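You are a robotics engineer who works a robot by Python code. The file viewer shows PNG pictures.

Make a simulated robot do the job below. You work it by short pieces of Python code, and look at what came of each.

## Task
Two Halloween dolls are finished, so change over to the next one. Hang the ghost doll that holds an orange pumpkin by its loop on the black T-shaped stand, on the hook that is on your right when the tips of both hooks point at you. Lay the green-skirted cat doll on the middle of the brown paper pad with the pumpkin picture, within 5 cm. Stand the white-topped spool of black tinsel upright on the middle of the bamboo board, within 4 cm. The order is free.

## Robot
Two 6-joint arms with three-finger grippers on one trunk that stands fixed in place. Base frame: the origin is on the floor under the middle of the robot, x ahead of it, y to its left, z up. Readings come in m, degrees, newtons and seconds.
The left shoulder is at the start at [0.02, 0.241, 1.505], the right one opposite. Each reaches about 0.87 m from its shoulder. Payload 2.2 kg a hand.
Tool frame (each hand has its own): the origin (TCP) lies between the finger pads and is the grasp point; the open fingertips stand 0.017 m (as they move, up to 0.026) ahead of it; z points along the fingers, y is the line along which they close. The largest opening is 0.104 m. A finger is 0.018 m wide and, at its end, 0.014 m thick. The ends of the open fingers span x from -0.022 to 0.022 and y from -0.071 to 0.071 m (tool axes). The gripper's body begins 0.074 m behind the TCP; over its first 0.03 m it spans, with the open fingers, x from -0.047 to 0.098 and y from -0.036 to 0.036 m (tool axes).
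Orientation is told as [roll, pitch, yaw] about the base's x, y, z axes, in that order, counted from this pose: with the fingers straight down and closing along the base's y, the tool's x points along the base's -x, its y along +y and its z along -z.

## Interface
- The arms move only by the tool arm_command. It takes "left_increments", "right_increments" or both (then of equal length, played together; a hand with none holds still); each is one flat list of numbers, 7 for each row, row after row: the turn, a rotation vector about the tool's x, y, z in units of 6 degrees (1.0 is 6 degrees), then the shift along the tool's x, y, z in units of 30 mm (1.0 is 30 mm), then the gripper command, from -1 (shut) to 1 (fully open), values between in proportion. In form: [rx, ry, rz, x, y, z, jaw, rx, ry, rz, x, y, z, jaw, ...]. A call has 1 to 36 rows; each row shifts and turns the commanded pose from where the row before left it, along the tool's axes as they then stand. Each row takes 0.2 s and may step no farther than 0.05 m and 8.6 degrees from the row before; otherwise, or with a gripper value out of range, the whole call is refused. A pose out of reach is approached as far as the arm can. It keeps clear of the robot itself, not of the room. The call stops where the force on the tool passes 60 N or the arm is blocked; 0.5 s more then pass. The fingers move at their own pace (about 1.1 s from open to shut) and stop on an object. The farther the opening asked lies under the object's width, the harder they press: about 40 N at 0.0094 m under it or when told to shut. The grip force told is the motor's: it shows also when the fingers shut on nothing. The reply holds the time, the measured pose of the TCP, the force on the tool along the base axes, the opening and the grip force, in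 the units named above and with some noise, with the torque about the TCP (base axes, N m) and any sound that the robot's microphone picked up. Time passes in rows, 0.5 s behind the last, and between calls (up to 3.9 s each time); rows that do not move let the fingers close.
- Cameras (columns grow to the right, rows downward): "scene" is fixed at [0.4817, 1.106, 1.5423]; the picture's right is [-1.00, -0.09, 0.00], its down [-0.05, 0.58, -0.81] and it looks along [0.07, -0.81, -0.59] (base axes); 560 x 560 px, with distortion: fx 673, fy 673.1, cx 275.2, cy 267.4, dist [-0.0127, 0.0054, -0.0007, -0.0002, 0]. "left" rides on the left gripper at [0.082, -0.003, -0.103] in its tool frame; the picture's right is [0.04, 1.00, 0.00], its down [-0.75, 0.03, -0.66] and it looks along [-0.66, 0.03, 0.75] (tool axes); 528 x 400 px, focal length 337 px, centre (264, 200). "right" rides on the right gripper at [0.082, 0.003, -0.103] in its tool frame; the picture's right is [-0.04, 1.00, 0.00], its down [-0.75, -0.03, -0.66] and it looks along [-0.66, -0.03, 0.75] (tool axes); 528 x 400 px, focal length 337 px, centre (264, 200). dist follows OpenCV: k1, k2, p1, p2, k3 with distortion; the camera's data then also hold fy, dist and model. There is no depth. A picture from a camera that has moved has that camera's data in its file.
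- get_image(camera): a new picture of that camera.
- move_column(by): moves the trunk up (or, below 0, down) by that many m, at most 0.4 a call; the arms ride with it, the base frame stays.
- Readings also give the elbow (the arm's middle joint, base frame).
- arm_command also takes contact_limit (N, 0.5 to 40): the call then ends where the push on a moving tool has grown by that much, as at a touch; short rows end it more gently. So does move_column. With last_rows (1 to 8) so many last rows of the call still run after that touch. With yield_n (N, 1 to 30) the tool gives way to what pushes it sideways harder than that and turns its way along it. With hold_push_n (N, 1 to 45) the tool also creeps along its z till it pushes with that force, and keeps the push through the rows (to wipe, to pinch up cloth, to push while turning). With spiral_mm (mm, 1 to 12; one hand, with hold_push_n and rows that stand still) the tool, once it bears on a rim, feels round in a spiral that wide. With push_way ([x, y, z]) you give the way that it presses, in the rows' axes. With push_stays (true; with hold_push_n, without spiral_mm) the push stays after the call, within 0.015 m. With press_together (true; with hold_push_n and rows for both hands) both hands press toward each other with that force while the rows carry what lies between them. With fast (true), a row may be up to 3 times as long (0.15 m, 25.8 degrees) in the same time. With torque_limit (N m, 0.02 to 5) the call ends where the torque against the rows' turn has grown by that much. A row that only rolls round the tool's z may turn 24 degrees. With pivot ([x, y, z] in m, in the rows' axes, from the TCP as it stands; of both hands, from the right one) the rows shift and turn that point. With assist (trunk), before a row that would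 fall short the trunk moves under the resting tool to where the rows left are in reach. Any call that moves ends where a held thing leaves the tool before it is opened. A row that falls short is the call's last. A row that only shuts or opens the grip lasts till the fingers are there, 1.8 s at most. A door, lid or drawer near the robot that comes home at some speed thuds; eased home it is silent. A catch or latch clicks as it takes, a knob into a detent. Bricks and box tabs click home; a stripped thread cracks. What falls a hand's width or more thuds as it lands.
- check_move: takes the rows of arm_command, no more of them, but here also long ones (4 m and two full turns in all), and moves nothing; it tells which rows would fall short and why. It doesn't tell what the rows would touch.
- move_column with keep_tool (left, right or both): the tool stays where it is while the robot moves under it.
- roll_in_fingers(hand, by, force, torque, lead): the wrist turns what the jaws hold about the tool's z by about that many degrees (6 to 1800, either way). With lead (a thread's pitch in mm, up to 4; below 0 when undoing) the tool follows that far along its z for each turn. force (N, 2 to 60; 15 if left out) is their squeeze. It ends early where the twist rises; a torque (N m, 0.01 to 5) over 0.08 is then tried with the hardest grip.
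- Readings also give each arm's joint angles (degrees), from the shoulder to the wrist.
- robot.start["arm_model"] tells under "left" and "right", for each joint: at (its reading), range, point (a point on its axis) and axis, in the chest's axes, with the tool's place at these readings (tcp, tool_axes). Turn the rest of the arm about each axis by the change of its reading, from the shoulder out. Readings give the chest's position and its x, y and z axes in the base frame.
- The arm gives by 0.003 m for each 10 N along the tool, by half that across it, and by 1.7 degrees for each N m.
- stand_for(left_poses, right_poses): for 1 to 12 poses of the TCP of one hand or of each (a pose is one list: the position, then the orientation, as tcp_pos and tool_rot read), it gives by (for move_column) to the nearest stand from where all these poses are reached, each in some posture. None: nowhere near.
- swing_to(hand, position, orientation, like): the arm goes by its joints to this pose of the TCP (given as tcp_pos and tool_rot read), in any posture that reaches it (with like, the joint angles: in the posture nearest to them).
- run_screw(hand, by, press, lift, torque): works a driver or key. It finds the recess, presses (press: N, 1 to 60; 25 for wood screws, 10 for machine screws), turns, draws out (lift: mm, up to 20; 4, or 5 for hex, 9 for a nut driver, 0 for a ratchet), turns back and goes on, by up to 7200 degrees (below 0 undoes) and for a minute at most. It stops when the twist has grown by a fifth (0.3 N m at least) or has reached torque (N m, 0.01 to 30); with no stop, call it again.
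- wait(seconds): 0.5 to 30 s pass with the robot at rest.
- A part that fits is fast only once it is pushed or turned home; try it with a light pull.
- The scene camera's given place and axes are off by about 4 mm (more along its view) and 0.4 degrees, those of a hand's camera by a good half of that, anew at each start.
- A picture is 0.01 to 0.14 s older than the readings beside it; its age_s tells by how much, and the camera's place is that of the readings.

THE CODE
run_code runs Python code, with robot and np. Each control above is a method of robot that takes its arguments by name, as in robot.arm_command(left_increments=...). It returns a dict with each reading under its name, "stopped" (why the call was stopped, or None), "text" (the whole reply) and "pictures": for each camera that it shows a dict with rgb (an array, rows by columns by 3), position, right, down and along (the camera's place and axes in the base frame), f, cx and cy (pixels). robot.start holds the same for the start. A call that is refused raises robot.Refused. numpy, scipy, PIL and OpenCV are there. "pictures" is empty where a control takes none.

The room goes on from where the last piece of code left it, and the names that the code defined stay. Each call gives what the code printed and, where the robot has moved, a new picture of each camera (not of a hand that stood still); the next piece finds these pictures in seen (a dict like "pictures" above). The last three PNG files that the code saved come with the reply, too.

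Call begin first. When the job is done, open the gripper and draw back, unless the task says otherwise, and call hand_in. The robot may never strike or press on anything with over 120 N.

Request:
begin()

```text
The code runs in /workdir/runs/start0.
clock: 0.0
left_tcp_pos: [0.4004, 0.4544, 1.2236]
left_tool_rot: [-0.1, 0.0, 0.0]
left_ft_force: [0.3, -0.7, 0.2]
left_moment: [0.01, 0.01, 0.0]
left_finger_gap: 0.1038
left_finger_force: 0.2
left_joint angles: [-37.8, 129.9, 0.0, 107.5, 116.2, -42.5, 20.0]
left_elbow: [0.1823, 0.5041, 1.6597]
right_tcp_pos: [0.5164, -0.2404, 1.1161]
right_tool_rot: [0.0, 0.0, -0.1]
right_ft_force: [0.1, -0.1, -0.7]
right_moment: [0.01, 0.0, 0.0]
right_finger_gap: 0.1042
right_finger_force: 0.1
right_joint angles: [29.5, 0.0, 0.0, 85.8, 0.0, -115.2, 0.0]
right_elbow: [0.216, -0.241, 1.2268]
trunk travel left (down, up): [-0.697, 0.044]
chest position: [0.0, 0.0001, 1.5049]
chest axes: [[1.0, 0.0, -0.0009], [0.0, 1.0, -0.0002], [0.0009, 0.0002, 1.0]]
at 0 s; pictures: scene, right, left
```

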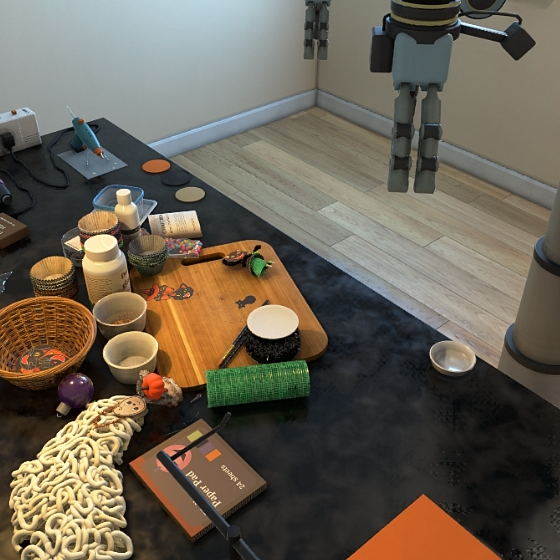

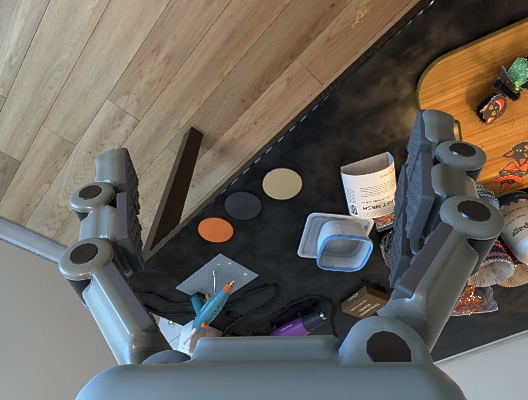

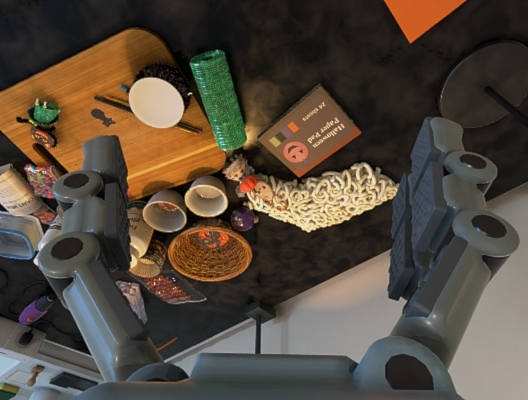

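```python
import numpy as np, cv2, json
from PIL import Image
from scipy.spatial.transform import Rotation as Rot
s=robot.start
print(s.keys())
for k,v in s['pictures'].items():
    print(k,{a:(b if a!='rgb' else b.shape) for a,b in v.items()})
print(s['arm_model'])
def save(name,rgb,box=None,sc=2):
    im=Image.fromarray(np.asarray(rgb).astype(np.uint8))
    if box: im=im.crop(box)
    im=im.resize((int(im.width*sc),int(im.height*sc)),Image.LANCZOS); im.save(name)
save('a.png',s['pictures']['scene']['rgb'],(0,200,360,560),3)
save('b.png',s['pictures']['left']['rgb'],None,2.2)
```

```text
dict_keys(['stopped', 'text', 'clock', 'left_tcp_pos', 'left_tool_rot', 'left_ft_force', 'left_moment', 'left_finger_gap', 'left_finger_force', 'left_joint angles', 'left_elbow', 'right_tcp_pos', 'right_tool_rot', 'right_ft_force', 'right_moment', 'right_finger_gap', 'right_finger_force', 'right_joint angles', 'right_elbow', 'trunk travel left (down, up)', 'chest position', 'chest axes', 'pictures', 'arm_model'])
scene {'position': array([0.4817, 1.106 , 1.5423]), 'right': array([-0.9961, -0.0884,  0.    ]), 'down': array([-0.0518,  0.5838, -0.8102]), 'along': array([ 0.0716, -0.8071, -0.5861]), 'f': 673.0, 'cx': 275.2, 'cy': 267.4, 'fy': 673.1, 'dist': array([-0.0127,  0.0054, -0.0007, -0.0002,  0.    ]), 'model': 'radial', 'age_s': 0.066, 'rgb': (560, 560, 3)}
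right {'position': array([ 0.4322, -0.237 ,  1.2188]), 'right': array([0.0408, 0.9992, 0.0011]), 'down': array([ 0.7527, -0.0315,  0.6575]), 'along': array([ 0.6571, -0.026 , -0.7534]), 'f': 337.3, 'cx': 264.0, 'cy': 200.0, 'age_s': 0.025, 'rgb': (400, 528, 3)}
left {'position': array([0.3183, 0.4499, 1.3277]), 'right': array([-3.900e-02,  9.992e-01, -1.000e-04]), 'down': array([0.7532, 0.0295, 0.6571]), 'along': array([ 0.6566,  0.0256, -0.7537]), 'f': 337.3, 'cx': 264.0, 'cy': 200.0, 'age_s': 0.04, 'rgb': (400, 528, 3)}
{'left': {'at': [-37.77, 129.86, 0.0, 107.55, 116.18, -42.52, 20.02], 'range': [[-66.0, 170.0], [-23.0, 147.0], [0.0, 0.0], [2.0, 144.0], [-164.0, 164.0], [-115.0, 115.0], [-172.0, 172.0]], 'point': [[0.0194, 0.17, 0.0003], [0.0194, 0.241, 0.0003], [0.0598, 0.32, 0.0525], [0.1781, 0.5044, 0.1556], [0.2612, 0.5032, 0.0901], [0.3981, 0.4534, -0.0686], [0.3982, 0.4534, -0.1236]], 'axis': [[0.0, -1.0, -0.0002], [0.7907, 0.0001, -0.6121], [0.0, 0.0, 0.0], [-0.4699, 0.641, -0.6069], [-0.6357, 0.2313, 0.7365], [-0.3423, -0.9396, -0.0004], [-0.0009, -0.0001, 1.0]], 'slides': [False, False, False, False, False, False, False], 'tcp': [0.3983, 0.4534, -0.2808], 'tool_axes': [[-1.0, 0.0, -0.0009], [0.0, 1.0, 0.0001], [0.0009, 0.0001, -1.0]]}, 'right': {'at': [29.47, 0.0, 0.0, 85.77, 0.0, -115.17, 0.0], 'range': [[-66.0, 170.0], [-23.0, 147.0], [0.0, 0.0], [2.0, 144.0], [-164.0, 164.0], [-115.0, 115.0], [-172.0, 172.0]], 'point': [[0.0194, -0.1704, 0.0002], [0.0194, -0.2414, 0.0002], [0.0701, -0.2414, -0.0894], [0.2149, -0.2414, -0.2835], [0.3195, -0.2414, -0.2678], [0.5144, -0.2414, -0.1758], [0.5145, -0.2414, -0.2308]], 'axis': [[0.0, -1.0, -0.0002], [-0.8704, 0.0001, -0.4923], [0.0, 0.0, 0.0], [0.0, -1.0, -0.0001], [0.9044, -0.0001, 0.4268], [0.0, -1.0, -0.0001],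 [0.0017, 0.0001, -1.0]], 'slides': [False, False, False, False, False, False, False], 'tcp': [0.5147, -0.2414, -0.388], 'tool_axes': [[-1.0, 0.0, -0.0017], [0.0, 1.0, 0.0001], [0.0017, 0.0001, -1.0]]}}
at 0 s; pictures: a.png, b.png
```

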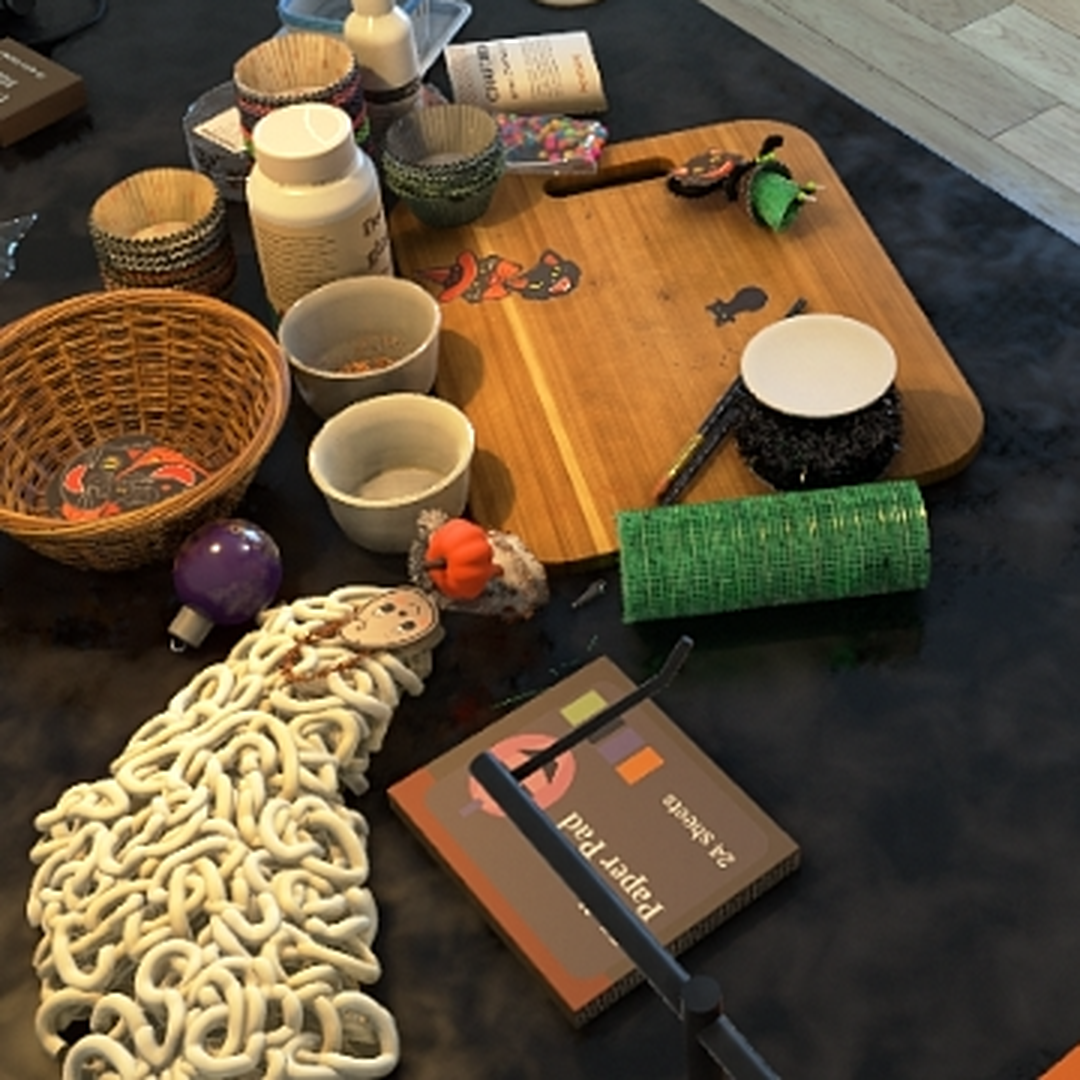

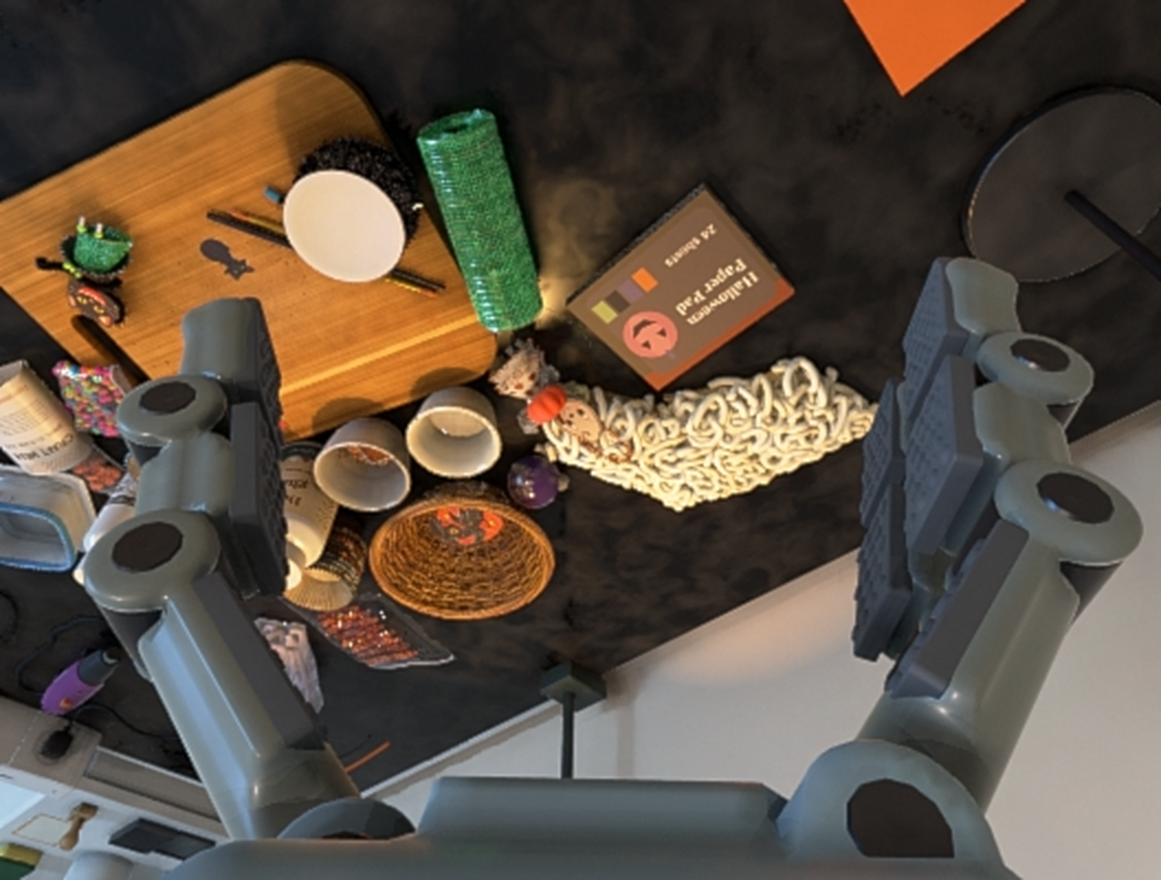

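```python
R0=np.diag([-1.,1,-1])
def rpy2R(r): return Rot.from_euler('xyz',r,degrees=True).as_matrix()@R0
def R2rpy(R): return Rot.from_matrix(R@R0.T).as_euler('xyz',degrees=True)
def ray(c,u,v):
    if 'dist' in c and c.get('dist') is not None:
        K=np.array([[c['f'],0,c['cx']],[0,c.get('fy',c['f']),c['cy']],[0,0,1]])
        x,y=cv2.undistortPoints(np.array([[[u,v]]],float),K,np.array(c['dist'],float))[0,0]
    else:
        x,y=(u-c['cx'])/c['f'],(v-c['cy'])/c['f']
    d=np.array(c['along'])+x*np.array(c['right'])+y*np.array(c['down'])
    return np.array(c['position']),d/np.linalg.norm(d)
def proj(c,P):
    d=np.array(P)-np.array(c['position'])
    z=d@np.array(c['along']); x=d@np.array(c['right'])/z; y=d@np.array(c['down'])/z
    if 'dist' in c and c.get('dist') is not None:
        k1,k2,p1,p2,k3=c['dist']; r2=x*x+y*y; g=1+k1*r2+k2*r2*r2
        x,y=x*g+2*p1*x*y+p2*(r2+2*x*x), y*g+p1*(r2+2*y*y)+2*p2*x*y
    return np.array([c['cx']+c['f']*x,c['cy']+c.get('fy',c['f'])*y])
def onz(c,u,v,z):
    o,d=ray(c,u,v); return o+d*(z-o[2])/d[2]
def tri(*obs):
    A=np.zeros((3,3));b=np.zeros(3);rs=[]
    for c,u,v in obs:
        o,d=ray(c,u,v);M=np.eye(3)-np.outer(d,d);A+=M;b+=M@o;rs.append((o,M))
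    P=np.linalg.solve(A,b)
    return P,[round(float(np.linalg.norm(M@(P-o))),4) for o,M in rs]
np.set_printoptions(precision=4,suppress=True)
S0=s['pictures']['scene'];L0=s['pictures']['left'];Rr0=s['pictures']['right']
def sa(x,y): return (S0,x/3,200+y/3)
def lb(x,y): return (L0,x/2.2,y/2.2)
print('pad c1',tri(sa(606,657),lb(567,302)))
print('pad c2',tri(sa(388,793),lb(658,390)))
print('pad c3',tri(sa(577,1012),lb(795,290)))
print('pad c4',tri(sa(801,848),lb(703,186)))
print('spool top',tri(sa(819,365),lb(344,226)))
print('pumpkin',tri(sa(460,558),lb(546,404)))
print('ghost face',tri(sa(393,620),lb(578,420)))
print('black cat sticker',tri(sa(738,303),lb(222,257)))
print('cat skirt',tri(sa(775,198),lb(100,252)))
print('cat face',tri(sa(705,172),lb(96,300)))
print('orange corner',tri((S0,424,494),lb(903,96)))
print('ball',tri(sa(228,572),lb(533,481)))
print('stand base ctr', onz(*lb(1070,195),0.76))
```

```text
pad c1 (array([0.645 , 0.4496, 0.7812]), [0.0037, 0.0037])
pad c2 (array([0.7324, 0.5369, 0.7808]), [0.0015, 0.0015])
pad c3 (array([0.6244, 0.6391, 0.7818]), [0.0023, 0.0023])
pad c4 (array([0.54  , 0.5499, 0.7808]), [0.0024, 0.0024])
spool top (array([0.5546, 0.2927, 0.8421]), [0.0036, 0.0036])
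pumpkin (array([0.7172, 0.4344, 0.828 ]), [0.0028, 0.0028])
ghost face (array([0.745 , 0.4632, 0.8136]), [0.0021, 0.0021])
black cat sticker (array([0.6147, 0.1699, 0.7812]), [0.004, 0.004])
cat skirt (array([0.602 , 0.0879, 0.8016]), [0.0028, 0.0028])
cat face (array([0.6479, 0.0657, 0.8009]), [0.0051, 0.0051])
orange corner (array([0.3948, 0.6339, 0.9204]), [0.0373, 0.0373])
ball (array([0.8438, 0.4212, 0.7929]), [0.0024, 0.0024])
stand base ctr [0.5418 0.8444 0.76  ]
at 0 s; pictures: none, as the robot has not moved
```

```python
for z in (1.05,1.1,1.15,1.2): print(z,onz(S0,234,533,z),onz(S0,162,456,z),onz(S0,228,414,z))
last={'r':s}
cmd={h:dict(p=np.array(s[h+'_tcp_pos']),R=rpy2R(s[h+'_tool_rot']),g=1.0) for h in('left','right')}
def st(h):
    r=last['r']; return np.array(r[h+'_tcp_pos']),rpy2R(r[h+'_tool_rot'])
def rep(r,h=None):
    last['r']=r
    for hh in ([h] if h else ['left','right']):
        print(hh,'p',r[hh+'_tcp_pos'],'rot',r[hh+'_tool_rot'],'F',r[hh+'_ft_force'],'gap',r[hh+'_finger_gap'],'gf',r[hh+'_finger_force'],'J',r[hh+'_joint angles'],'elb',r[hh+'_elbow'])
    if r['stopped']: print('STOPPED',r['stopped'])
    for l in r['text'].split('\n'):
        if not any(l.startswith(k) for k in('left_','right_','clock','chest','trunk travel')): print('  >',l)
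def rows(p0,Ra,p1,Rb,g,step=0.03,ang=6.0,nmin=1):
    rv=Rot.from_matrix(Ra.T@Rb).as_rotvec()
    n=max(nmin,int(np.ceil(np.linalg.norm(p1-p0)/step)),int(np.ceil(np.degrees(np.linalg.norm(rv))/ang)))
    out=[];R=Ra.copy()
    for i in range(n):
        d=R.T@((p1-p0)/n)
        out.append(list(np.degrees(rv/n)/6)+list(d/0.03)+[g])
        R=R@Rot.from_rotvec(rv/n).as_matrix()
    return out
def flat(rr): return [float(x) for r in rr for x in r]
def chk(h,p,R):
    p0,Ra=st(h)
    if np.shape(R)==(3,): R=rpy2R(R)
    rr=rows(p0,Ra,np.array(p,float),R,cmd[h]['g'],0.045,8)
    r=robot.check_move(**{h+'_increments':flat(rr)}); print(r['text'])
print(robot.check_move(left_increments=[0,0,0,0,0,-1,1])['text'])
```

```text
1.05 [0.5426 0.7961 1.05  ] [0.6178 0.7258 1.05  ] [0.5657 0.6712 1.05  ]
1.1 [0.5364 0.8276 1.1   ] [0.6039 0.7644 1.1   ] [0.5572 0.7154 1.1   ]
1.15 [0.5302 0.8591 1.15  ] [0.5901 0.803  1.15  ] [0.5487 0.7596 1.15  ]
1.2 [0.5241 0.8905 1.2   ] [0.5763 0.8416 1.2   ] [0.5401 0.8037 1.2   ]
every row is in reach
at 0 s; pictures: scene
```

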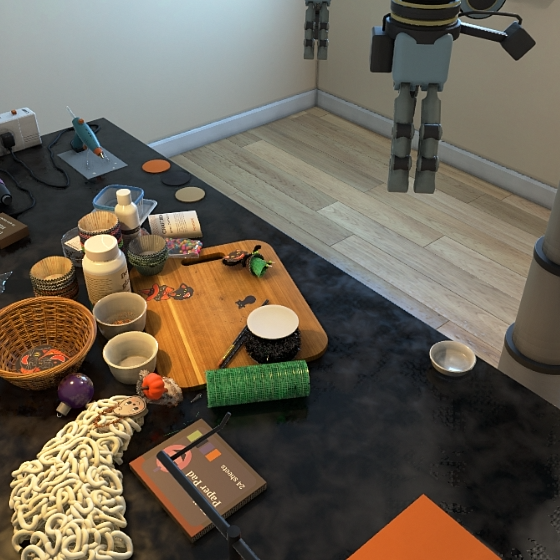

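```python
def go(h,p=None,R=None,g=None,step=0.03,ang=6.0,hold=0,quiet=False,**kw):
    p0,Ra=st(h)
    if p is None: p=p0
    if R is None: R=Ra
    if np.shape(R)==(3,): R=rpy2R(R)
    if g is None: g=cmd[h]['g']
    cmd[h]['g']=g
    rr=rows(p0,Ra,np.array(p,float),R,g,step,ang)+[[0,0,0,0,0,0,g]]*hold
    while rr:
        r=robot.arm_command(**{h+'_increments':flat(rr[:36])},**kw); rr=rr[36:]
        last['r']=r
        if r['stopped']: break
    if not quiet: rep(r,h)
    return r
def img(c):
    r=robot.get_image(camera=c); return r['pictures'][c]
chk('left',[0.38,0.52,1.25],[0,-25,60])
print(robot.stand_for(left_poses=[[0.38,0.52,1.25,0,-25,60]])['text'])
```

```text
every row is in reach
by: 0.0
at 0 s; pictures: scene
```

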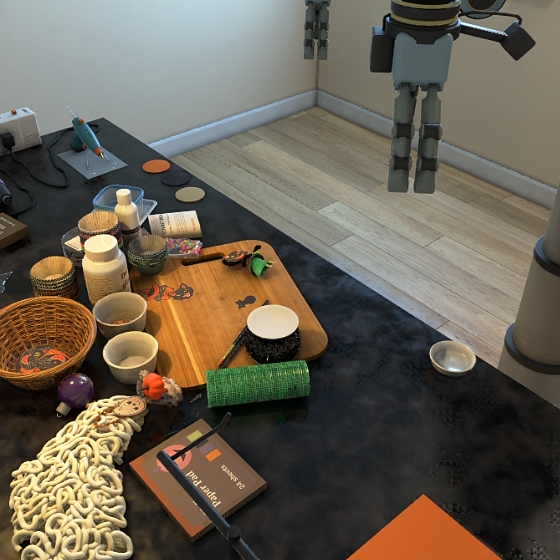

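```python
r=go('left',[0.38,0.54,1.25],[0,-20,65])
L1=img('left');save('a.png',L1['rgb'],None,2.2)
```

```text
left p [0.3798, 0.5402, 1.249] rot [0.0, -20.1, 65.1] F [-0.6, -0.1, -0.4] gap 0.1038 gf 0.0 J [-17.2, 100.6, 0.0, 115.1, 70.8, -71.7, 98.4] elb [0.0674, 0.5792, 1.5553]
  > left joints allow a turn about the tool's z of: [270.0, -80.0]
at 3 s; pictures: scene, left, a.png
```

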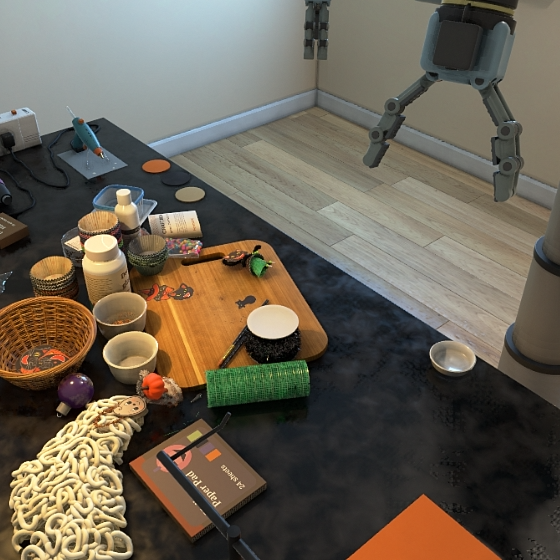

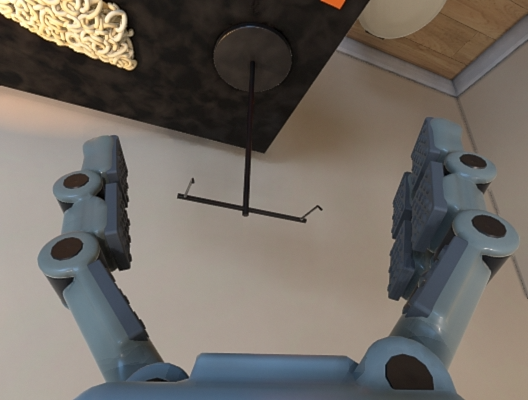

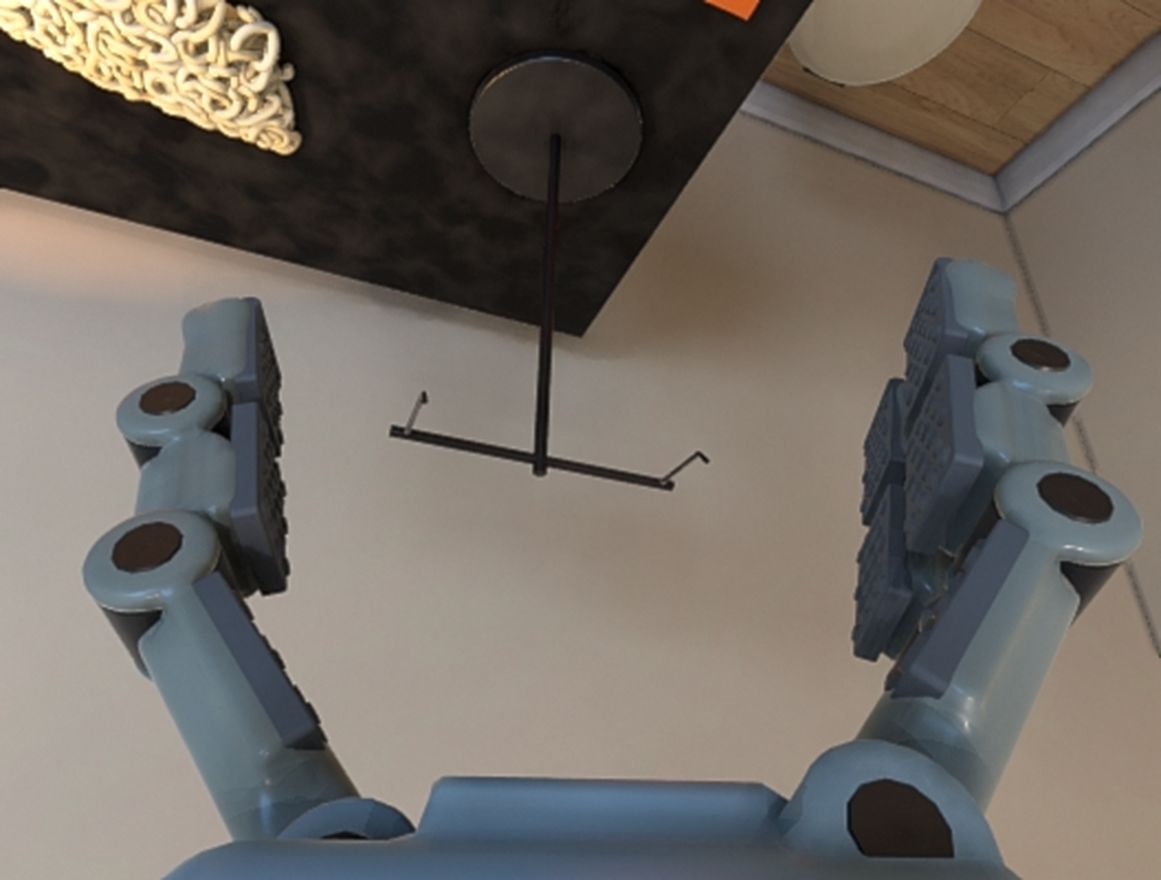

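```python
save('a.png',L1['rgb'],(165,160,335,240),7)
S1=img('scene');save('b.png',S1['rgb'],(140,400,280,560),7)
def l1(x,y): return (L1,x/2.2,y/2.2)
print('post top',tri((S0,234,533),l1(540,472)))
print('bar end',tri((S0,160,454),l1(390,431)))
print('hook root',tri((S0,171,459),l1(406,431)))
print('hook bend',tri((S0,220,427),l1(423,393)))
print('hook tip',tri((S0,229,414),l1(425,401)))
```

```text
post top (array([0.5351, 0.8283, 1.1001]), [0.0014, 0.0014])
bar end (array([0.6061, 0.758 , 1.092 ]), [0.0023, 0.0023])
hook root (array([0.5964, 0.7618, 1.0919]), [0.0019, 0.0019])
hook bend (array([0.5609, 0.7263, 1.0935]), [0.0024, 0.0024])
hook tip (array([0.5538, 0.7202, 1.1039]), [0.0021, 0.0021])
at 3 s; pictures: a.png, b.png
```

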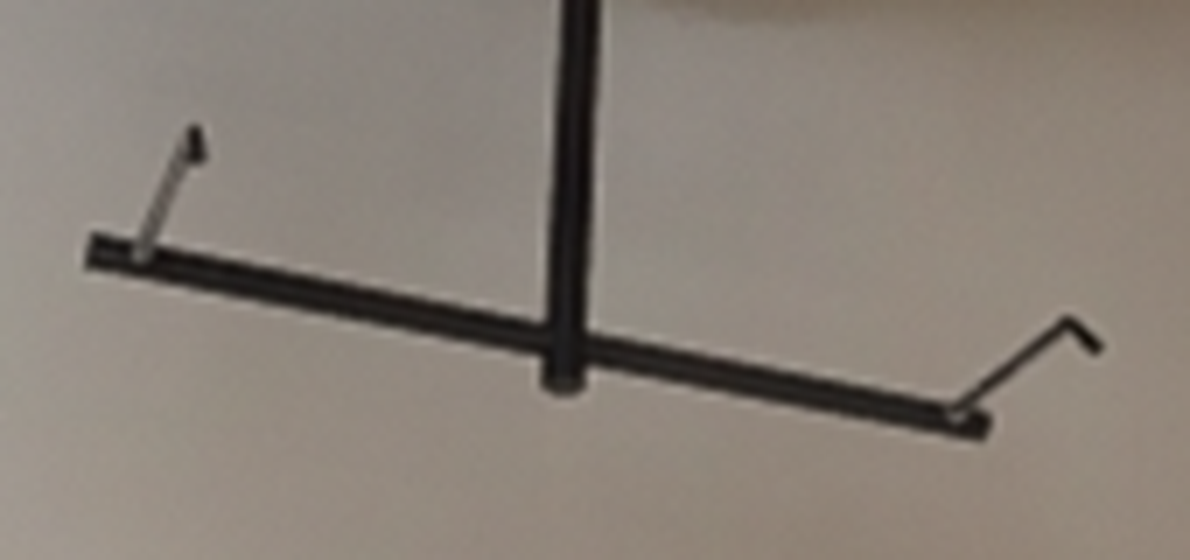

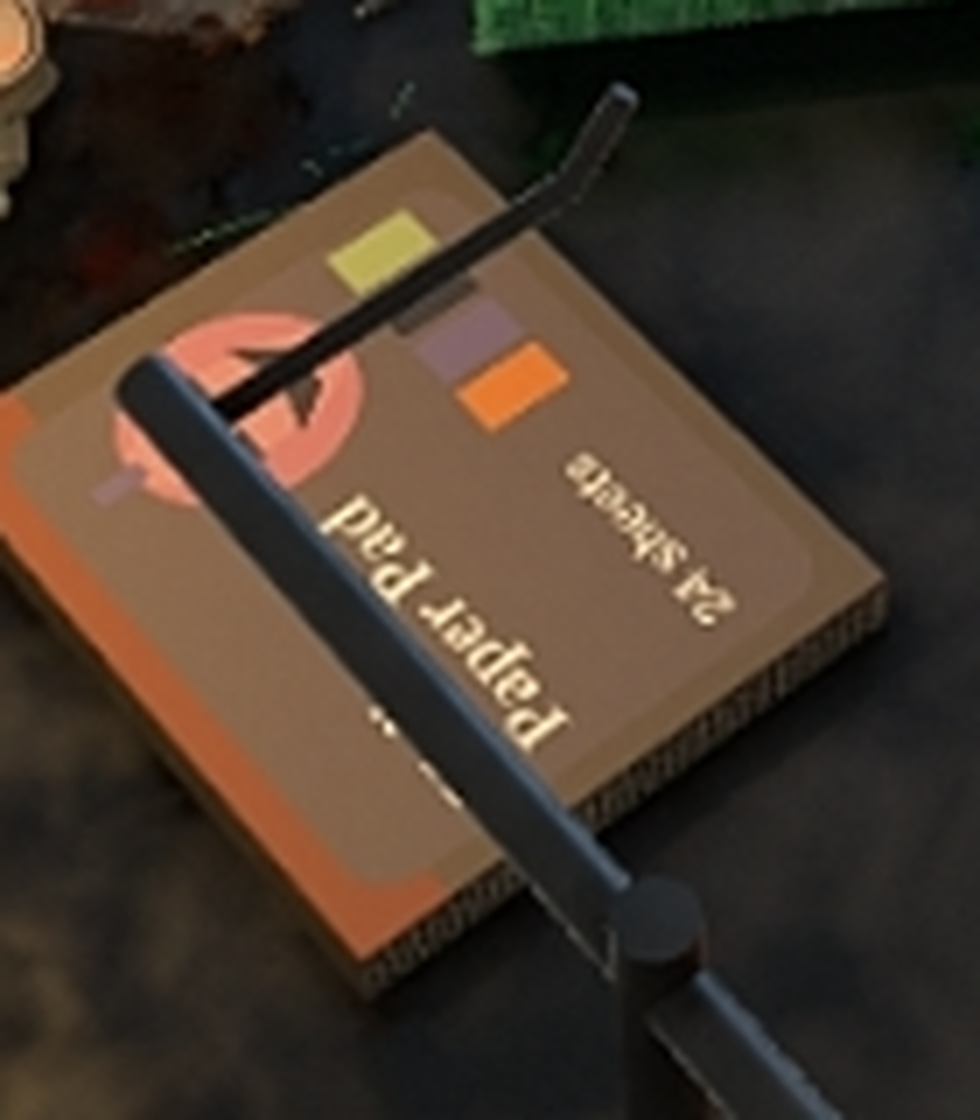

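```python
for nm,P in dict(ghost=[[0.72,0.44,0.80,0,0,45]],ghost0=[[0.72,0.44,0.80,0,0,0]],ghostt=[[0.72,0.44,0.80,0,-20,45]],cat=[[0.61,0.08,0.79,0,0,0]],spool=[[0.555,0.29,0.82,0,0,0]],pad=[[0.635,0.544,0.8,0,0,30]],hook=[[0.56,0.72,1.03,0,-90,45]],hook2=[[0.56,0.72,1.03,0,-60,45]]).items():
    print(nm,robot.stand_for(left_poses=P)['text'])
print(robot.stand_for(right_poses=[[0.61,0.08,0.79,0,0,0]])['text'])
print(robot.stand_for(right_poses=[[0.635,0.544,0.8,0,0,30]])['text'])
```

```text
ghost by: None
ghost0 by: None
ghostt by: -0.5
cat by: None
spool by: -0.3
pad by: None
hook by: -0.3
hook2 by: -0.3
by: None
by: None
at 3 s; pictures: scene
```

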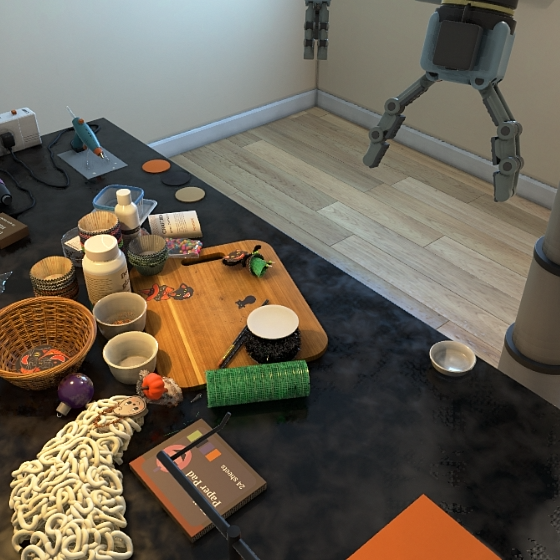

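```python
from scipy.optimize import least_squares
AM=s['arm_model']
def fk(h,q,chest=None,full=False):
    m=AM[h];T=np.eye(4);pts=[]
    for i in range(7):
        a=np.array(m['axis'][i]);p=np.array(m['point'][i])
        pts.append((T@np.r_[p,1])[:3])
        if np.linalg.norm(a)<.5: continue
        Ri=Rot.from_rotvec(a/np.linalg.norm(a)*np.radians(q[i]-m['at'][i])).as_matrix()
        Ti=np.eye(4);Ti[:3,:3]=Ri;Ti[:3,3]=p-Ri@p;T=T@Ti
    p=(T@np.r_[m['tcp'],1])[:3];R=T[:3,:3]@np.array(m['tool_axes']).T
    if chest is None: chest=getchest()
    cp,cR=chest
    if full: return cp+cR@p,cR@R,[cp+cR@x for x in pts]
    return cp+cR@p,cR@R
def getchest():
    r=last['r'];return np.array(r['chest position']),np.array(r['chest axes']).T
p,R,pts=fk('left',last['r']['left_joint angles'],full=True);print(p,R2rpy(R),np.array(pts))
for uv in[(104,118),(200,178),(330,265),(450,338),(559,400)]: print(onz(S0,*uv,0.765))
print(onz(L1,266,153,0.765),onz(L1,368,0,0.765))
for y in (0,20,45,-20):
  for pt in (-10,-20,-30,-45):
    print(y,pt,[robot.stand_for(left_poses=[P+[0,pt,y]])['text'] for P in([0.72,0.44,0.80],[0.61,0.08,0.79],[0.635,0.544,0.8])])
```

```text
[0.3788 0.5395 1.2495] [  0.0188 -20.1287  64.9993] [[0.0196 0.17   1.5051]
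 [0.0196 0.241  1.5051]
 [0.0252 0.3422 1.5232]
 [0.0674 0.5783 1.5563]
 [0.1666 0.5631 1.5227]
 [0.3479 0.4734 1.4488]
 [0.3559 0.4905 1.3971]]
[ 1.1261 -0.6437  0.765 ]
[ 0.79  -0.315  0.765]
[0.4693 0.0179 0.765 ]
[0.2583 0.2158 0.765 ]
[0.1068 0.3467 0.765 ]
[0.6231 1.1132 0.765 ] [0.3117 0.7959 0.765 ]
0 -10 ['by: None', 'by: None', 'by: -0.6']
0 -20 ['by: -0.6', 'by: None', 'by: -0.6']
0 -30 ['by: -0.6', 'by: None', 'by: -0.6']
0 -45 ['by: -0.6', 'by: None', 'by: -0.5']
20 -10 ['by: None', 'by: None', 'by: -0.6']
20 -20 ['by: -0.6', 'by: None', 'by: -0.6']
20 -30 ['by: -0.6', 'by: None', 'by: -0.5']
20 -45 ['by: -0.5', 'by: None', 'by: -0.4']
45 -10 ['by: None', 'by: None', 'by: -0.6']
45 -20 ['by: -0.5', 'by: None', 'by: -0.6']
45 -30 ['by: -0.6', 'by: None', 'by: -0.6']
45 -45 ['by: -0.6', 'by: None', 'by: -0.5']
-20 -10 ['by: None', 'by: None', 'by: -0.6']
-20 -20 ['by: -0.6', 'by: None', 'by: -0.6']
-20 -30 ['by: -0.6', 'by: None', 'by: -0.6']
-20 -45 ['by: -0.6', 'by: None', 'by: -0.6']
at 3 s; pictures: scene
```

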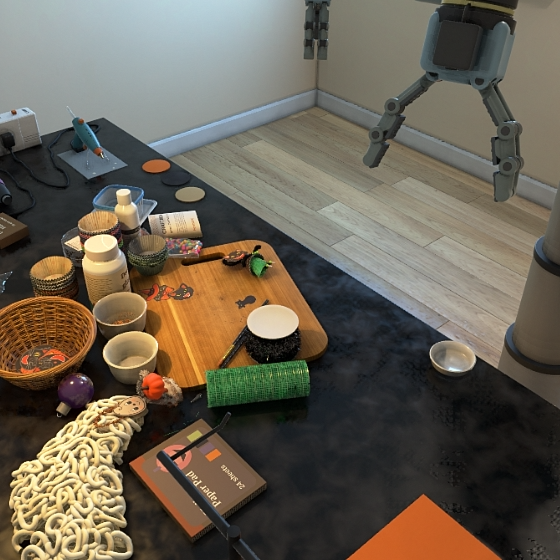

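```python
chk('right',[0.42,-0.36,1.17],[0,-20,0])
r=go('right',[0.42,-0.36,1.17],[0,-20,0])
r=robot.move_column(by=-0.15,keep_tool='left');rep(r)
print(r['chest position'],r['chest axes'],r['trunk travel left (down, up)'])
```

```text
right hand would fall short: row 1 (row 1: joint 5 at its end (1 is at the shoulder); short by 0.022 m and 2.0 degrees; another posture of the arm reaches the last pose; with assist the robot looks for a place from which the rows are in reach)
right p [0.4182, -0.3607, 1.1693] rot [0.0, -19.9, 0.0] F [1.0, 0.3, 0.5] gap 0.1042 gf 0.1 J [4.3, 36.8, 0.0, 122.4, 35.9, -100.6, 19.0] elb [0.0723, -0.4497, 1.2346]
  > right joints allow a turn about the tool's z of: [150.0, -190.0]
left p [0.3795, 0.5398, 1.2506] rot [0.0, -20.1, 65.0] F [-0.7, 0.3, 0.3] gap 0.1038 gf 0.1 J [4.9, 106.5, 0.0, 113.9, 86.7, -86.7, 89.0] elb [0.0441, 0.5706, 1.4545]
right p [0.4188, -0.3601, 1.0207] rot [0.0, -19.9, 0.1] F [0.3, -1.6, 0.4] gap 0.1042 gf 0.1 J [4.6, 37.1, 0.0, 122.6, 36.2, -100.5, 19.3] elb [0.0688, -0.4493, 1.0866]
[0.0031, 0.0, 1.3574] [[0.9999, 0.0, -0.0105], [0.0, 1.0, 0.0], [0.0105, 0.0, 0.9999]] [-0.547, 0.194]
at 8 s; pictures: scene, right
```

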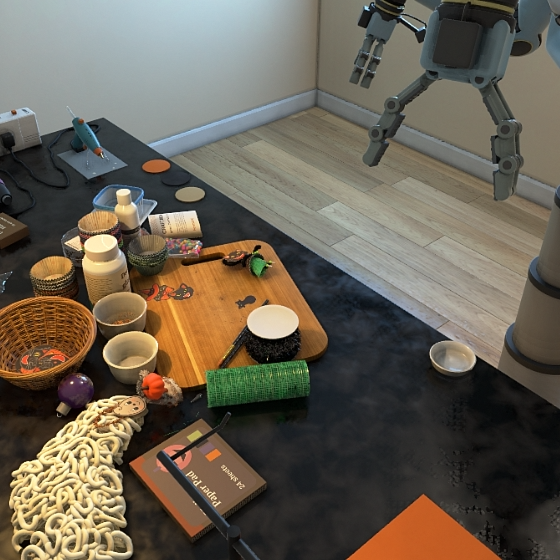

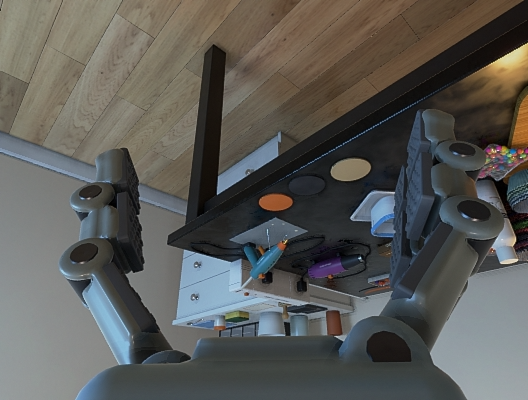

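```python
IDX=[0,1,3,4,5,6]
def fkfast_setup(h):
    m=AM[h]
    ax=[np.array(m['axis'][i])/np.linalg.norm(m['axis'][i]) for i in IDX]
    return [np.array([[0,-a[2],a[1]],[a[2],0,-a[0]],[-a[1],a[0],0]]) for a in ax],[np.array(m['point'][i]) for i in IDX],np.array(m['at'])[IDX],np.array(m['tcp']),np.array(m['tool_axes']).T
FS={h:fkfast_setup(h) for h in AM}
def fk6(h,q,chest):
    Ks,ps,at,tcp,ta=FS[h];R=np.eye(3);t=np.zeros(3);pts=[]
    for K,p,a,x in zip(Ks,ps,at,q):
        pts.append(R@p+t)
        th=np.radians(x-a);Ri=np.eye(3)+np.sin(th)*K+(1-np.cos(th))*K@K
        t=t+R@(p-Ri@p);R=R@Ri
    cp,cR=chest
    return cp+cR@(R@tcp+t),cR@R@ta,[cp+cR@x for x in pts]
def ik(h,p,R,chest=None,q0=None,n=12):
    if chest is None: chest=getchest()
    if np.isscalar(chest): chest=(np.array([0.003,0,chest]),np.eye(3))
    if np.shape(R)==(3,): R=rpy2R(R)
    rg=np.array(AM[h]['range'])[IDX];sol=[]
    rs=np.random.RandomState(0)
    def f(q):
        a,b,_=fk6(h,q,chest);return np.r_[(a-p)*1000,np.degrees(Rot.from_matrix(R.T@b).as_rotvec())*3]
    starts=[np.clip(q0,rg[:,0]+.01,rg[:,1]-.01)] if q0 is not None else [rs.uniform(rg[:,0],rg[:,1]) for _ in range(n)]
    for x in starts:
        o=least_squares(f,x,bounds=(rg[:,0],rg[:,1]),max_nfev=60)
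        e=np.linalg.norm(o.fun)
        if (e<2 or q0 is not None) and not any(np.abs(o.x-y[0]).max()<3 for y in sol): sol.append((o.x.round(1),fk6(h,o.x,chest)[2][2].round(3),round(e,1)))
    return sol
def q6(h): return np.array(last['r'][h+'_joint angles'])[IDX]
import time;t=time.time()
for cz in (1.25,1.1,1.0):
  for nm,P,o in [('cat',[0.61,0.08,0.79],[0,0,0]),('cat',[0.61,0.08,0.79],[0,-20,-30]),('cat',[0.61,0.08,0.79],[-20,-10,30]),('ghost',[0.72,0.44,0.8],[0,-25,45]),('ghost',[0.72,0.44,0.8],[0,-45,45]),('spool',[0.555,0.29,0.82],[0,0,0]),('pad',[0.635,0.544,0.8],[0,-20,30])]:
    print(cz,nm,o,ik('left',P,o,cz))
print(time.time()-t)
```

```text
1.25 cat [0, 0, 0] [(array([ 54.9, -14.5,  24.6,  -8.4, -80.5,  13.3]), array([0.312, 0.155, 1.084]), np.float64(0.0))]
1.25 cat [0, -20, -30] [(array([ 33.5, -13.8,  61.2,  -3.5, -77.1, -23.9]), array([0.232, 0.159, 0.989]), np.float64(0.0))]
1.25 cat [-20, -10, 30] [(array([ 32.5, -12.9,  62.6,  -0.2, -76.2,  33.4]), array([0.228, 0.164, 0.985]), np.float64(0.0))]
1.25 ghost [0, -25, 45] []
1.25 ghost [0, -45, 45] []
1.25 spool [0, 0, 0] [(array([  34.4,    5.8,   69.4,    4.9, -103.9,   -2.1]), array([0.24 , 0.276, 0.986]), np.float64(0.0))]
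1.25 pad [0, -20, 30] [(array([ 55. ,  24.2,  20. ,  11.2, -57.9,   7.9]), array([0.296, 0.381, 1.096]), np.float64(0.0))]
1.1 cat [0, 0, 0] [(array([  53.9,  -16.8,   53.4,  -10.3, -108.2,   10.5]), array([0.306, 0.142, 0.932]), np.float64(0.0))]
1.1 cat [0, -20, -30] [(array([  39.5,  -16.6,   78.3,   -5.6, -100. ,  -23.3]), array([0.255, 0.143, 0.866]), np.float64(0.0))]
1.1 cat [-20, -10, 30] [(array([ 38.5, -15.6,  79.7,  -2.3, -99.1,  35.2]), array([0.252, 0.149, 0.861]), np.float64(0.0))]
1.1 ghost [0, -25, 45] [(array([ 68. ,  12.2,  25.1,  -9.8, -72.9,  35.7]), array([0.345, 0.313, 1.003]), np.float64(0.0))]
1.1 ghost [0, -45, 45] [(array([ 49.9,   9.6,  53.3, -22.3, -68.4,  41.3]), array([0.301, 0.298, 0.906]), np.float64(0.0))]
1.1 spool [0, 0, 0] []
1.1 pad [0, -20, 30] [(array([ 51.5,  28.4,  52.3,  13.8, -87.1,  11.8]), array([0.278, 0.404, 0.937]), np.float64(0.0))]
1.0 cat [0, 0, 0] []
1.0 cat [0, -20, -30] [(array([  48.5,  -17.3,   81.7,   -5.4, -112.2,  -21.7]), array([0.288, 0.139, 0.806]), np.float64(0.0))]
1.0 cat [-20, -10, 30] [(array([  47.5,  -16.3,   83.2,   -2.1, -111.4,   37.3]), array([0.286, 0.145, 0.801]), np.float64(0.0))]
1.0 ghost [0, -25, 45] [(array([ 72.4,  12.6,  34.4,  -9.8, -86.1,  32.5]), array([0.351, 0.316, 0.928]), np.float64(0.0))]
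1.0 ghost [0, -45, 45] [(array([ 55.7,  10.2,  60.5, -20.7, -80.1,  35.2]), array([0.319, 0.302, 0.835]), np.float64(0.0))]
1.0 spool [0, 0, 0] []
1.0 pad [0, -20, 30] [(array([ 59.7,  29.3,  56.2,  12.2, -98.6,  10.7]), array([0.296, 0.409, 0.876]), np.float64(0.0))]
24.6190288066864
at 8 s; pictures: none, as the robot has not moved
```

```python
def tilt(az,t,yaw):
    # fingers lean by t deg toward azimuth az; yaw = heading before leaning
    ax=np.array([np.sin(np.radians(az)),-np.cos(np.radians(az)),0])
    return Rot.from_rotvec(ax*np.radians(t)).as_matrix()@rpy2R([0,0,yaw])
print(tilt(0,20,0)[:,2],rpy2R([0,-20,0])[:,2])
for az in (-120,-90,-60,-30):
    print(az,[ (t,robot.stand_for(left_poses=[[0.61,0.08,0.79]+list(map(float,R2rpy(tilt(az,t,0))))])['text']) for t in (10,20,30,40,50)])
for az in (90,60):
    print('R',az,[ (t,robot.stand_for(right_poses=[[0.61,0.08,0.79]+list(map(float,R2rpy(tilt(az,t,0))))])['text']) for t in (20,30,45,60)])
print([(y,robot.stand_for(left_poses=[[0.6,y,0.82,0,0,0]])['text']) for y in (0.1,0.13,0.16,0.19,0.22,0.25)])
```

```text
[ 0.342   0.     -0.9397] [ 0.342   0.     -0.9397]
-120 [(10, 'by: -0.2'), (20, 'by: None'), (30, 'by: None'), (40, 'by: None'), (50, 'by: None')]
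-90 [(10, 'by: -0.2'), (20, 'by: -0.2'), (30, 'by: -0.2'), (40, 'by: -0.3'), (50, 'by: -0.3')]
-60 [(10, 'by: -0.2'), (20, 'by: -0.3'), (30, 'by: -0.3'), (40, 'by: -0.3'), (50, 'by: -0.3')]
-30 [(10, 'by: -0.1'), (20, 'by: None'), (30, 'by: None'), (40, 'by: 0.0'), (50, 'by: 0.0')]
R 90 [(20, 'by: None'), (30, 'by: None'), (45, 'by: None'), (60, 'by: -0.3')]
R 60 [(20, 'by: None'), (30, 'by: None'), (45, 'by: None'), (60, 'by: None')]
[(0.1, 'by: -0.2'), (0.13, 'by: -0.2'), (0.16, 'by: -0.2'), (0.19, 'by: -0.2'), (0.22, 'by: -0.2'), (0.25, 'by: -0.2')]
at 8 s; pictures: scene
```

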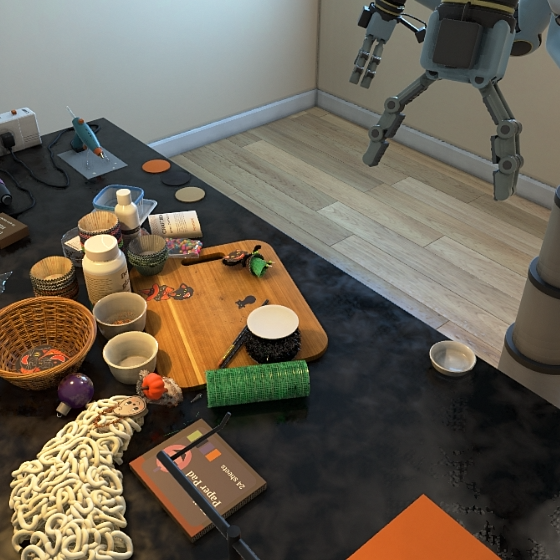

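```python
def sim(h,p1,Rb,chest=None,n=6):
    p0,Ra=st(h)
    if np.shape(Rb)==(3,): Rb=rpy2R(Rb)
    rv=Rot.from_matrix(Ra.T@Rb).as_rotvec();q=q6(h)
    for i in range(1,n+1):
        a=i/n;(q,e,err),=ik(h,p0+(np.array(p1)-p0)*a,Ra@Rot.from_rotvec(rv*a).as_matrix(),chest,q0=q)
        print('   ',q,e,err)
sim('left',[0.55,0.42,1.0],[0,0,15]);chk('left',[0.55,0.42,1.0],[0,0,15])
```

```text
[-11.1 119.1 111.1  95.3 -67.1  83.1] [0.086 0.541 1.515] 0.0
    [-24.7 129.5 106.7 105.  -51.9  73.7] [0.143 0.506 1.542] 0.0
    [-36.8 138.4 100.6 118.  -41.1  59.9] [0.202 0.469 1.543] 0.0
    [-47.9 146.1  92.7 135.1 -35.3  41.3] [0.256 0.432 1.524] 0.0
    [-55.4 147.   86.9 152.5 -30.2  17.6] [0.278 0.428 1.493] 21.5
    [-60.4 147.   85.4 164.  -23.5  -1.1] [0.289 0.428 1.47 ] 51.6
left hand would fall short: row 6, 7, 8 (row 6: joint 2 at its end (1 is at the shoulder); short by 0.016 m and 3.0 degrees; another posture of the arm reaches the last pose; with assist the robot looks for a place from which the rows are in reach)
at 8 s; pictures: scene
```

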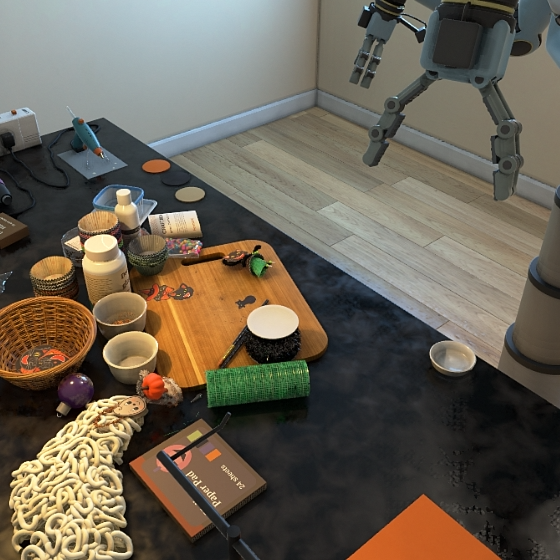

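```python
for P,o in [([0.5,0.45,1.08],[0,-10,15]),([0.45,0.48,1.15],[0,-25,20])]:
    sol=ik('left',np.array(P),o);print(P,sol)
    for q1,_,_ in sol:
        if q1[1]<90:
            for a in np.linspace(0,1,7):
                p,R,pts=fk6('left',q6('left')*(1-a)+q1*a,getchest());print('   ',p,pts[2],pts[4])
```

```text
[0.5, 0.45, 1.08] [(array([  30.5,   35.5,   95.4,   34. , -114.8,   17. ]), array([0.188, 0.44 , 1.131]), np.float64(0.0)), (array([  30.5,   35.4,   95.3, -146.1,  114.7, -163. ]), array([0.189, 0.44 , 1.131]), np.float64(0.0)), (array([-47. , 144.5,  95.4, 133.6, -28.9,  25.9]), array([0.249, 0.44 , 1.524]), np.float64(0.0)), (array([ -47. ,  144.5,   95.4,  -46.4,   28.9, -154.1]), array([0.249, 0.44 , 1.523]), np.float64(0.0))]
    [0.38   0.5397 1.2521] [0.0455 0.57   1.457 ] [0.3488 0.4737 1.4513]
    [0.3942 0.5593 1.2295] [0.0485 0.583  1.3897] [0.3529 0.4992 1.4288]
    [0.4103 0.5678 1.2001] [0.0617 0.5815 1.3226] [0.3631 0.5146 1.4   ]
    [0.4292 0.5624 1.1665] [0.0845 0.5655 1.2597] [0.3799 0.5176 1.368 ]
    [0.4512 0.5413 1.1325] [0.115  0.5357 1.2049] [0.4034 0.5068 1.3364]
    [0.4753 0.5037 1.1023] [0.1507 0.4933 1.1611] [0.4323 0.4812 1.3088]
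    [0.4997 0.4501 1.08  ] [0.1883 0.4403 1.1306] [0.4643 0.4406 1.289 ]
    [0.38   0.5397 1.2521] [0.0455 0.57   1.457 ] [0.3488 0.4737 1.4513]
    [0.5286 0.5705 1.3333] [0.0485 0.583  1.3896] [0.353  0.4993 1.4287]
    [0.5723 0.5193 1.4354] [0.0618 0.5815 1.3224] [0.3631 0.5147 1.3999]
    [0.5576 0.4197 1.4298] [0.0846 0.5654 1.2595] [0.38   0.5178 1.3678]
    [0.5532 0.3593 1.3071] [0.1152 0.5355 1.2046] [0.4035 0.5069 1.336 ]
    [0.5502 0.3871 1.1589] [0.1508 0.493  1.1608] [0.4325 0.4812 1.3083]
    [0.5    0.4498 1.0794] [0.1885 0.4398 1.1303] [0.4646 0.4404 1.2884]
[0.45, 0.48, 1.15] [(array([ 15.1,  64.2, 116.1,  55.2, -95.9,  41. ]), array([0.089, 0.55 , 1.221]), np.float64(0.0)), (array([ -19.1,  115.8,  116. , -100.5,   46.3, -118. ]), array([0.101, 0.55 , 1.488]), np.float64(0.0)), (array([-19. , 115.8, 116. ,  79.5, -46.4,  62. ]), array([0.101, 0.55 , 1.488]), np.float64(0.0)), (array([  15.1,   64.1,  116. , -124.9,   95.9, -139. ]), array([0.09, 0.55, 1.22]), np.float64(0.0))]
    [0.38   0.5397 1.2521] [0.0455 0.57   1.457 ] [0.3488 0.4737 1.4513]
    [0.3884 0.5386 1.2321] [0.0469 0.5795 1.4168] [0.3483 0.4785 1.4316]
    [0.3984 0.5338 1.2128] [0.0508 0.5839 1.3759] [0.3493 0.4796 1.4119]
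    [0.4098 0.5254 1.1944] [0.0571 0.583  1.3351] [0.3516 0.4771 1.3927]
    [0.4224 0.5135 1.1776] [0.0658 0.577  1.2951] [0.3553 0.4711 1.3744]
    [0.4359 0.4982 1.1627] [0.0767 0.566  1.2567] [0.36   0.4617 1.3575]
    [0.4499 0.4797 1.1502] [0.0895 0.55   1.2206] [0.3656 0.4491 1.3425]
    [0.38   0.5397 1.2521] [0.0455 0.57   1.457 ] [0.3488 0.4737 1.4513]
    [0.5135 0.5524 1.3207] [0.0469 0.5795 1.4167] [0.3483 0.4786 1.4316]
    [0.5615 0.4821 1.4147] [0.0508 0.5839 1.3757] [0.3493 0.4798 1.4119]
    [0.5337 0.3735 1.4258] [0.0572 0.583  1.3348] [0.3517 0.4774 1.3926]
    [0.493  0.3157 1.3312] [0.0659 0.5769 1.2948] [0.3554 0.4714 1.3742]
    [0.4748 0.3625 1.2089] [0.0768 0.5658 1.2563] [0.3602 0.462  1.3572]
    [0.45   0.48   1.1497] [0.0896 0.5497 1.2201] [0.3659 0.4494 1.3421]
at 8 s; pictures: none, as the robot has not moved
```

```python
r=robot.swing_to(hand='left',position=[0.45,0.48,1.15],orientation=[0,-25,20],like=[15.1,64.2,0,116.1,55.2,-95.9,41]);rep(r,'left')
sim('left',[0.55,0.42,1.0],[0,0,15]);chk('left',[0.55,0.42,1.0],[0,0,15])
```

```text
left p [0.4508, 0.4796, 1.1504] rot [0.3, -24.9, 19.9] F [1.2, 0.2, -0.1] gap 0.1038 gf 0.1 J [16.4, 63.8, 0.0, 116.0, 55.3, -97.4, 40.6] elb [0.0908, 0.5501, 1.2144]
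    [  22.2   51.   110.5   46.4 -106.5   32.4] [0.13  0.508 1.163] 0.0
    [  25.9   42.4  104.4   39.2 -111.    25.8] [0.158 0.473 1.136] 0.0
    [  29.2   35.7   97.6   32.9 -113.2   20.1] [0.182 0.441 1.122] 0.0
    [  32.4   30.2   89.8   27.3 -113.7   15.2] [0.204 0.414 1.116] 0.0
    [  35.9   25.7   80.9   22.3 -113.    10.9] [0.226 0.39  1.118] 0.0
    [  40.    22.    70.4   18.  -111.     7.3] [0.248 0.37  1.126] 0.0
every row is in reach
at 10 s; pictures: scene, left
```

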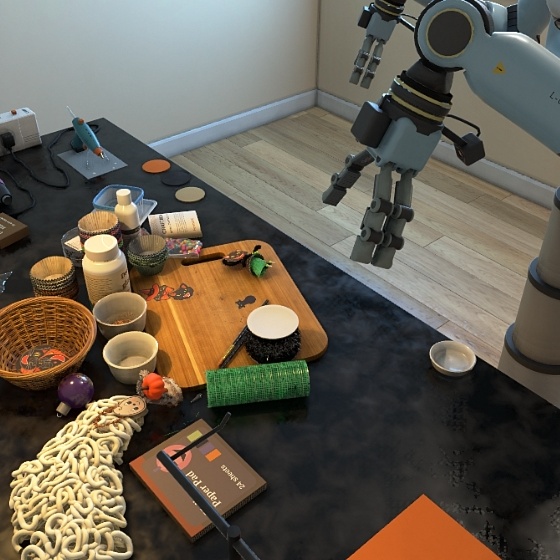

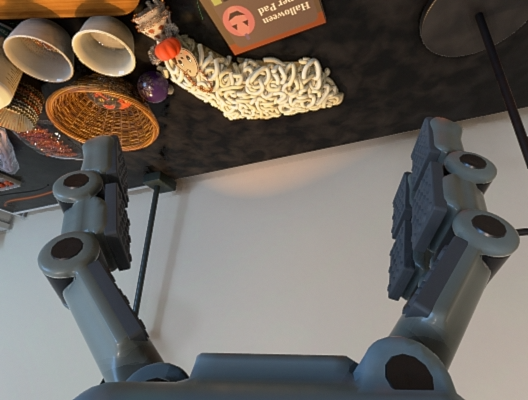

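```python
r=go('left',[0.56,0.42,0.98],[0,0,15])
L2=img('left');save('a.png',L2['rgb'],None,2.2)
```

```text
left p [0.5619, 0.4185, 0.9816] rot [0.1, -0.1, 14.8] F [-0.6, 0.7, 0.8] gap 0.1038 gf 0.0 J [41.3, 20.6, 0.0, 65.3, 16.2, -107.1, 6.0] elb [0.254, 0.3626, 1.128]
  > left joints allow a turn about the tool's z of: [170.0, -160.0]
at 12 s; pictures: scene, left, a.png
```

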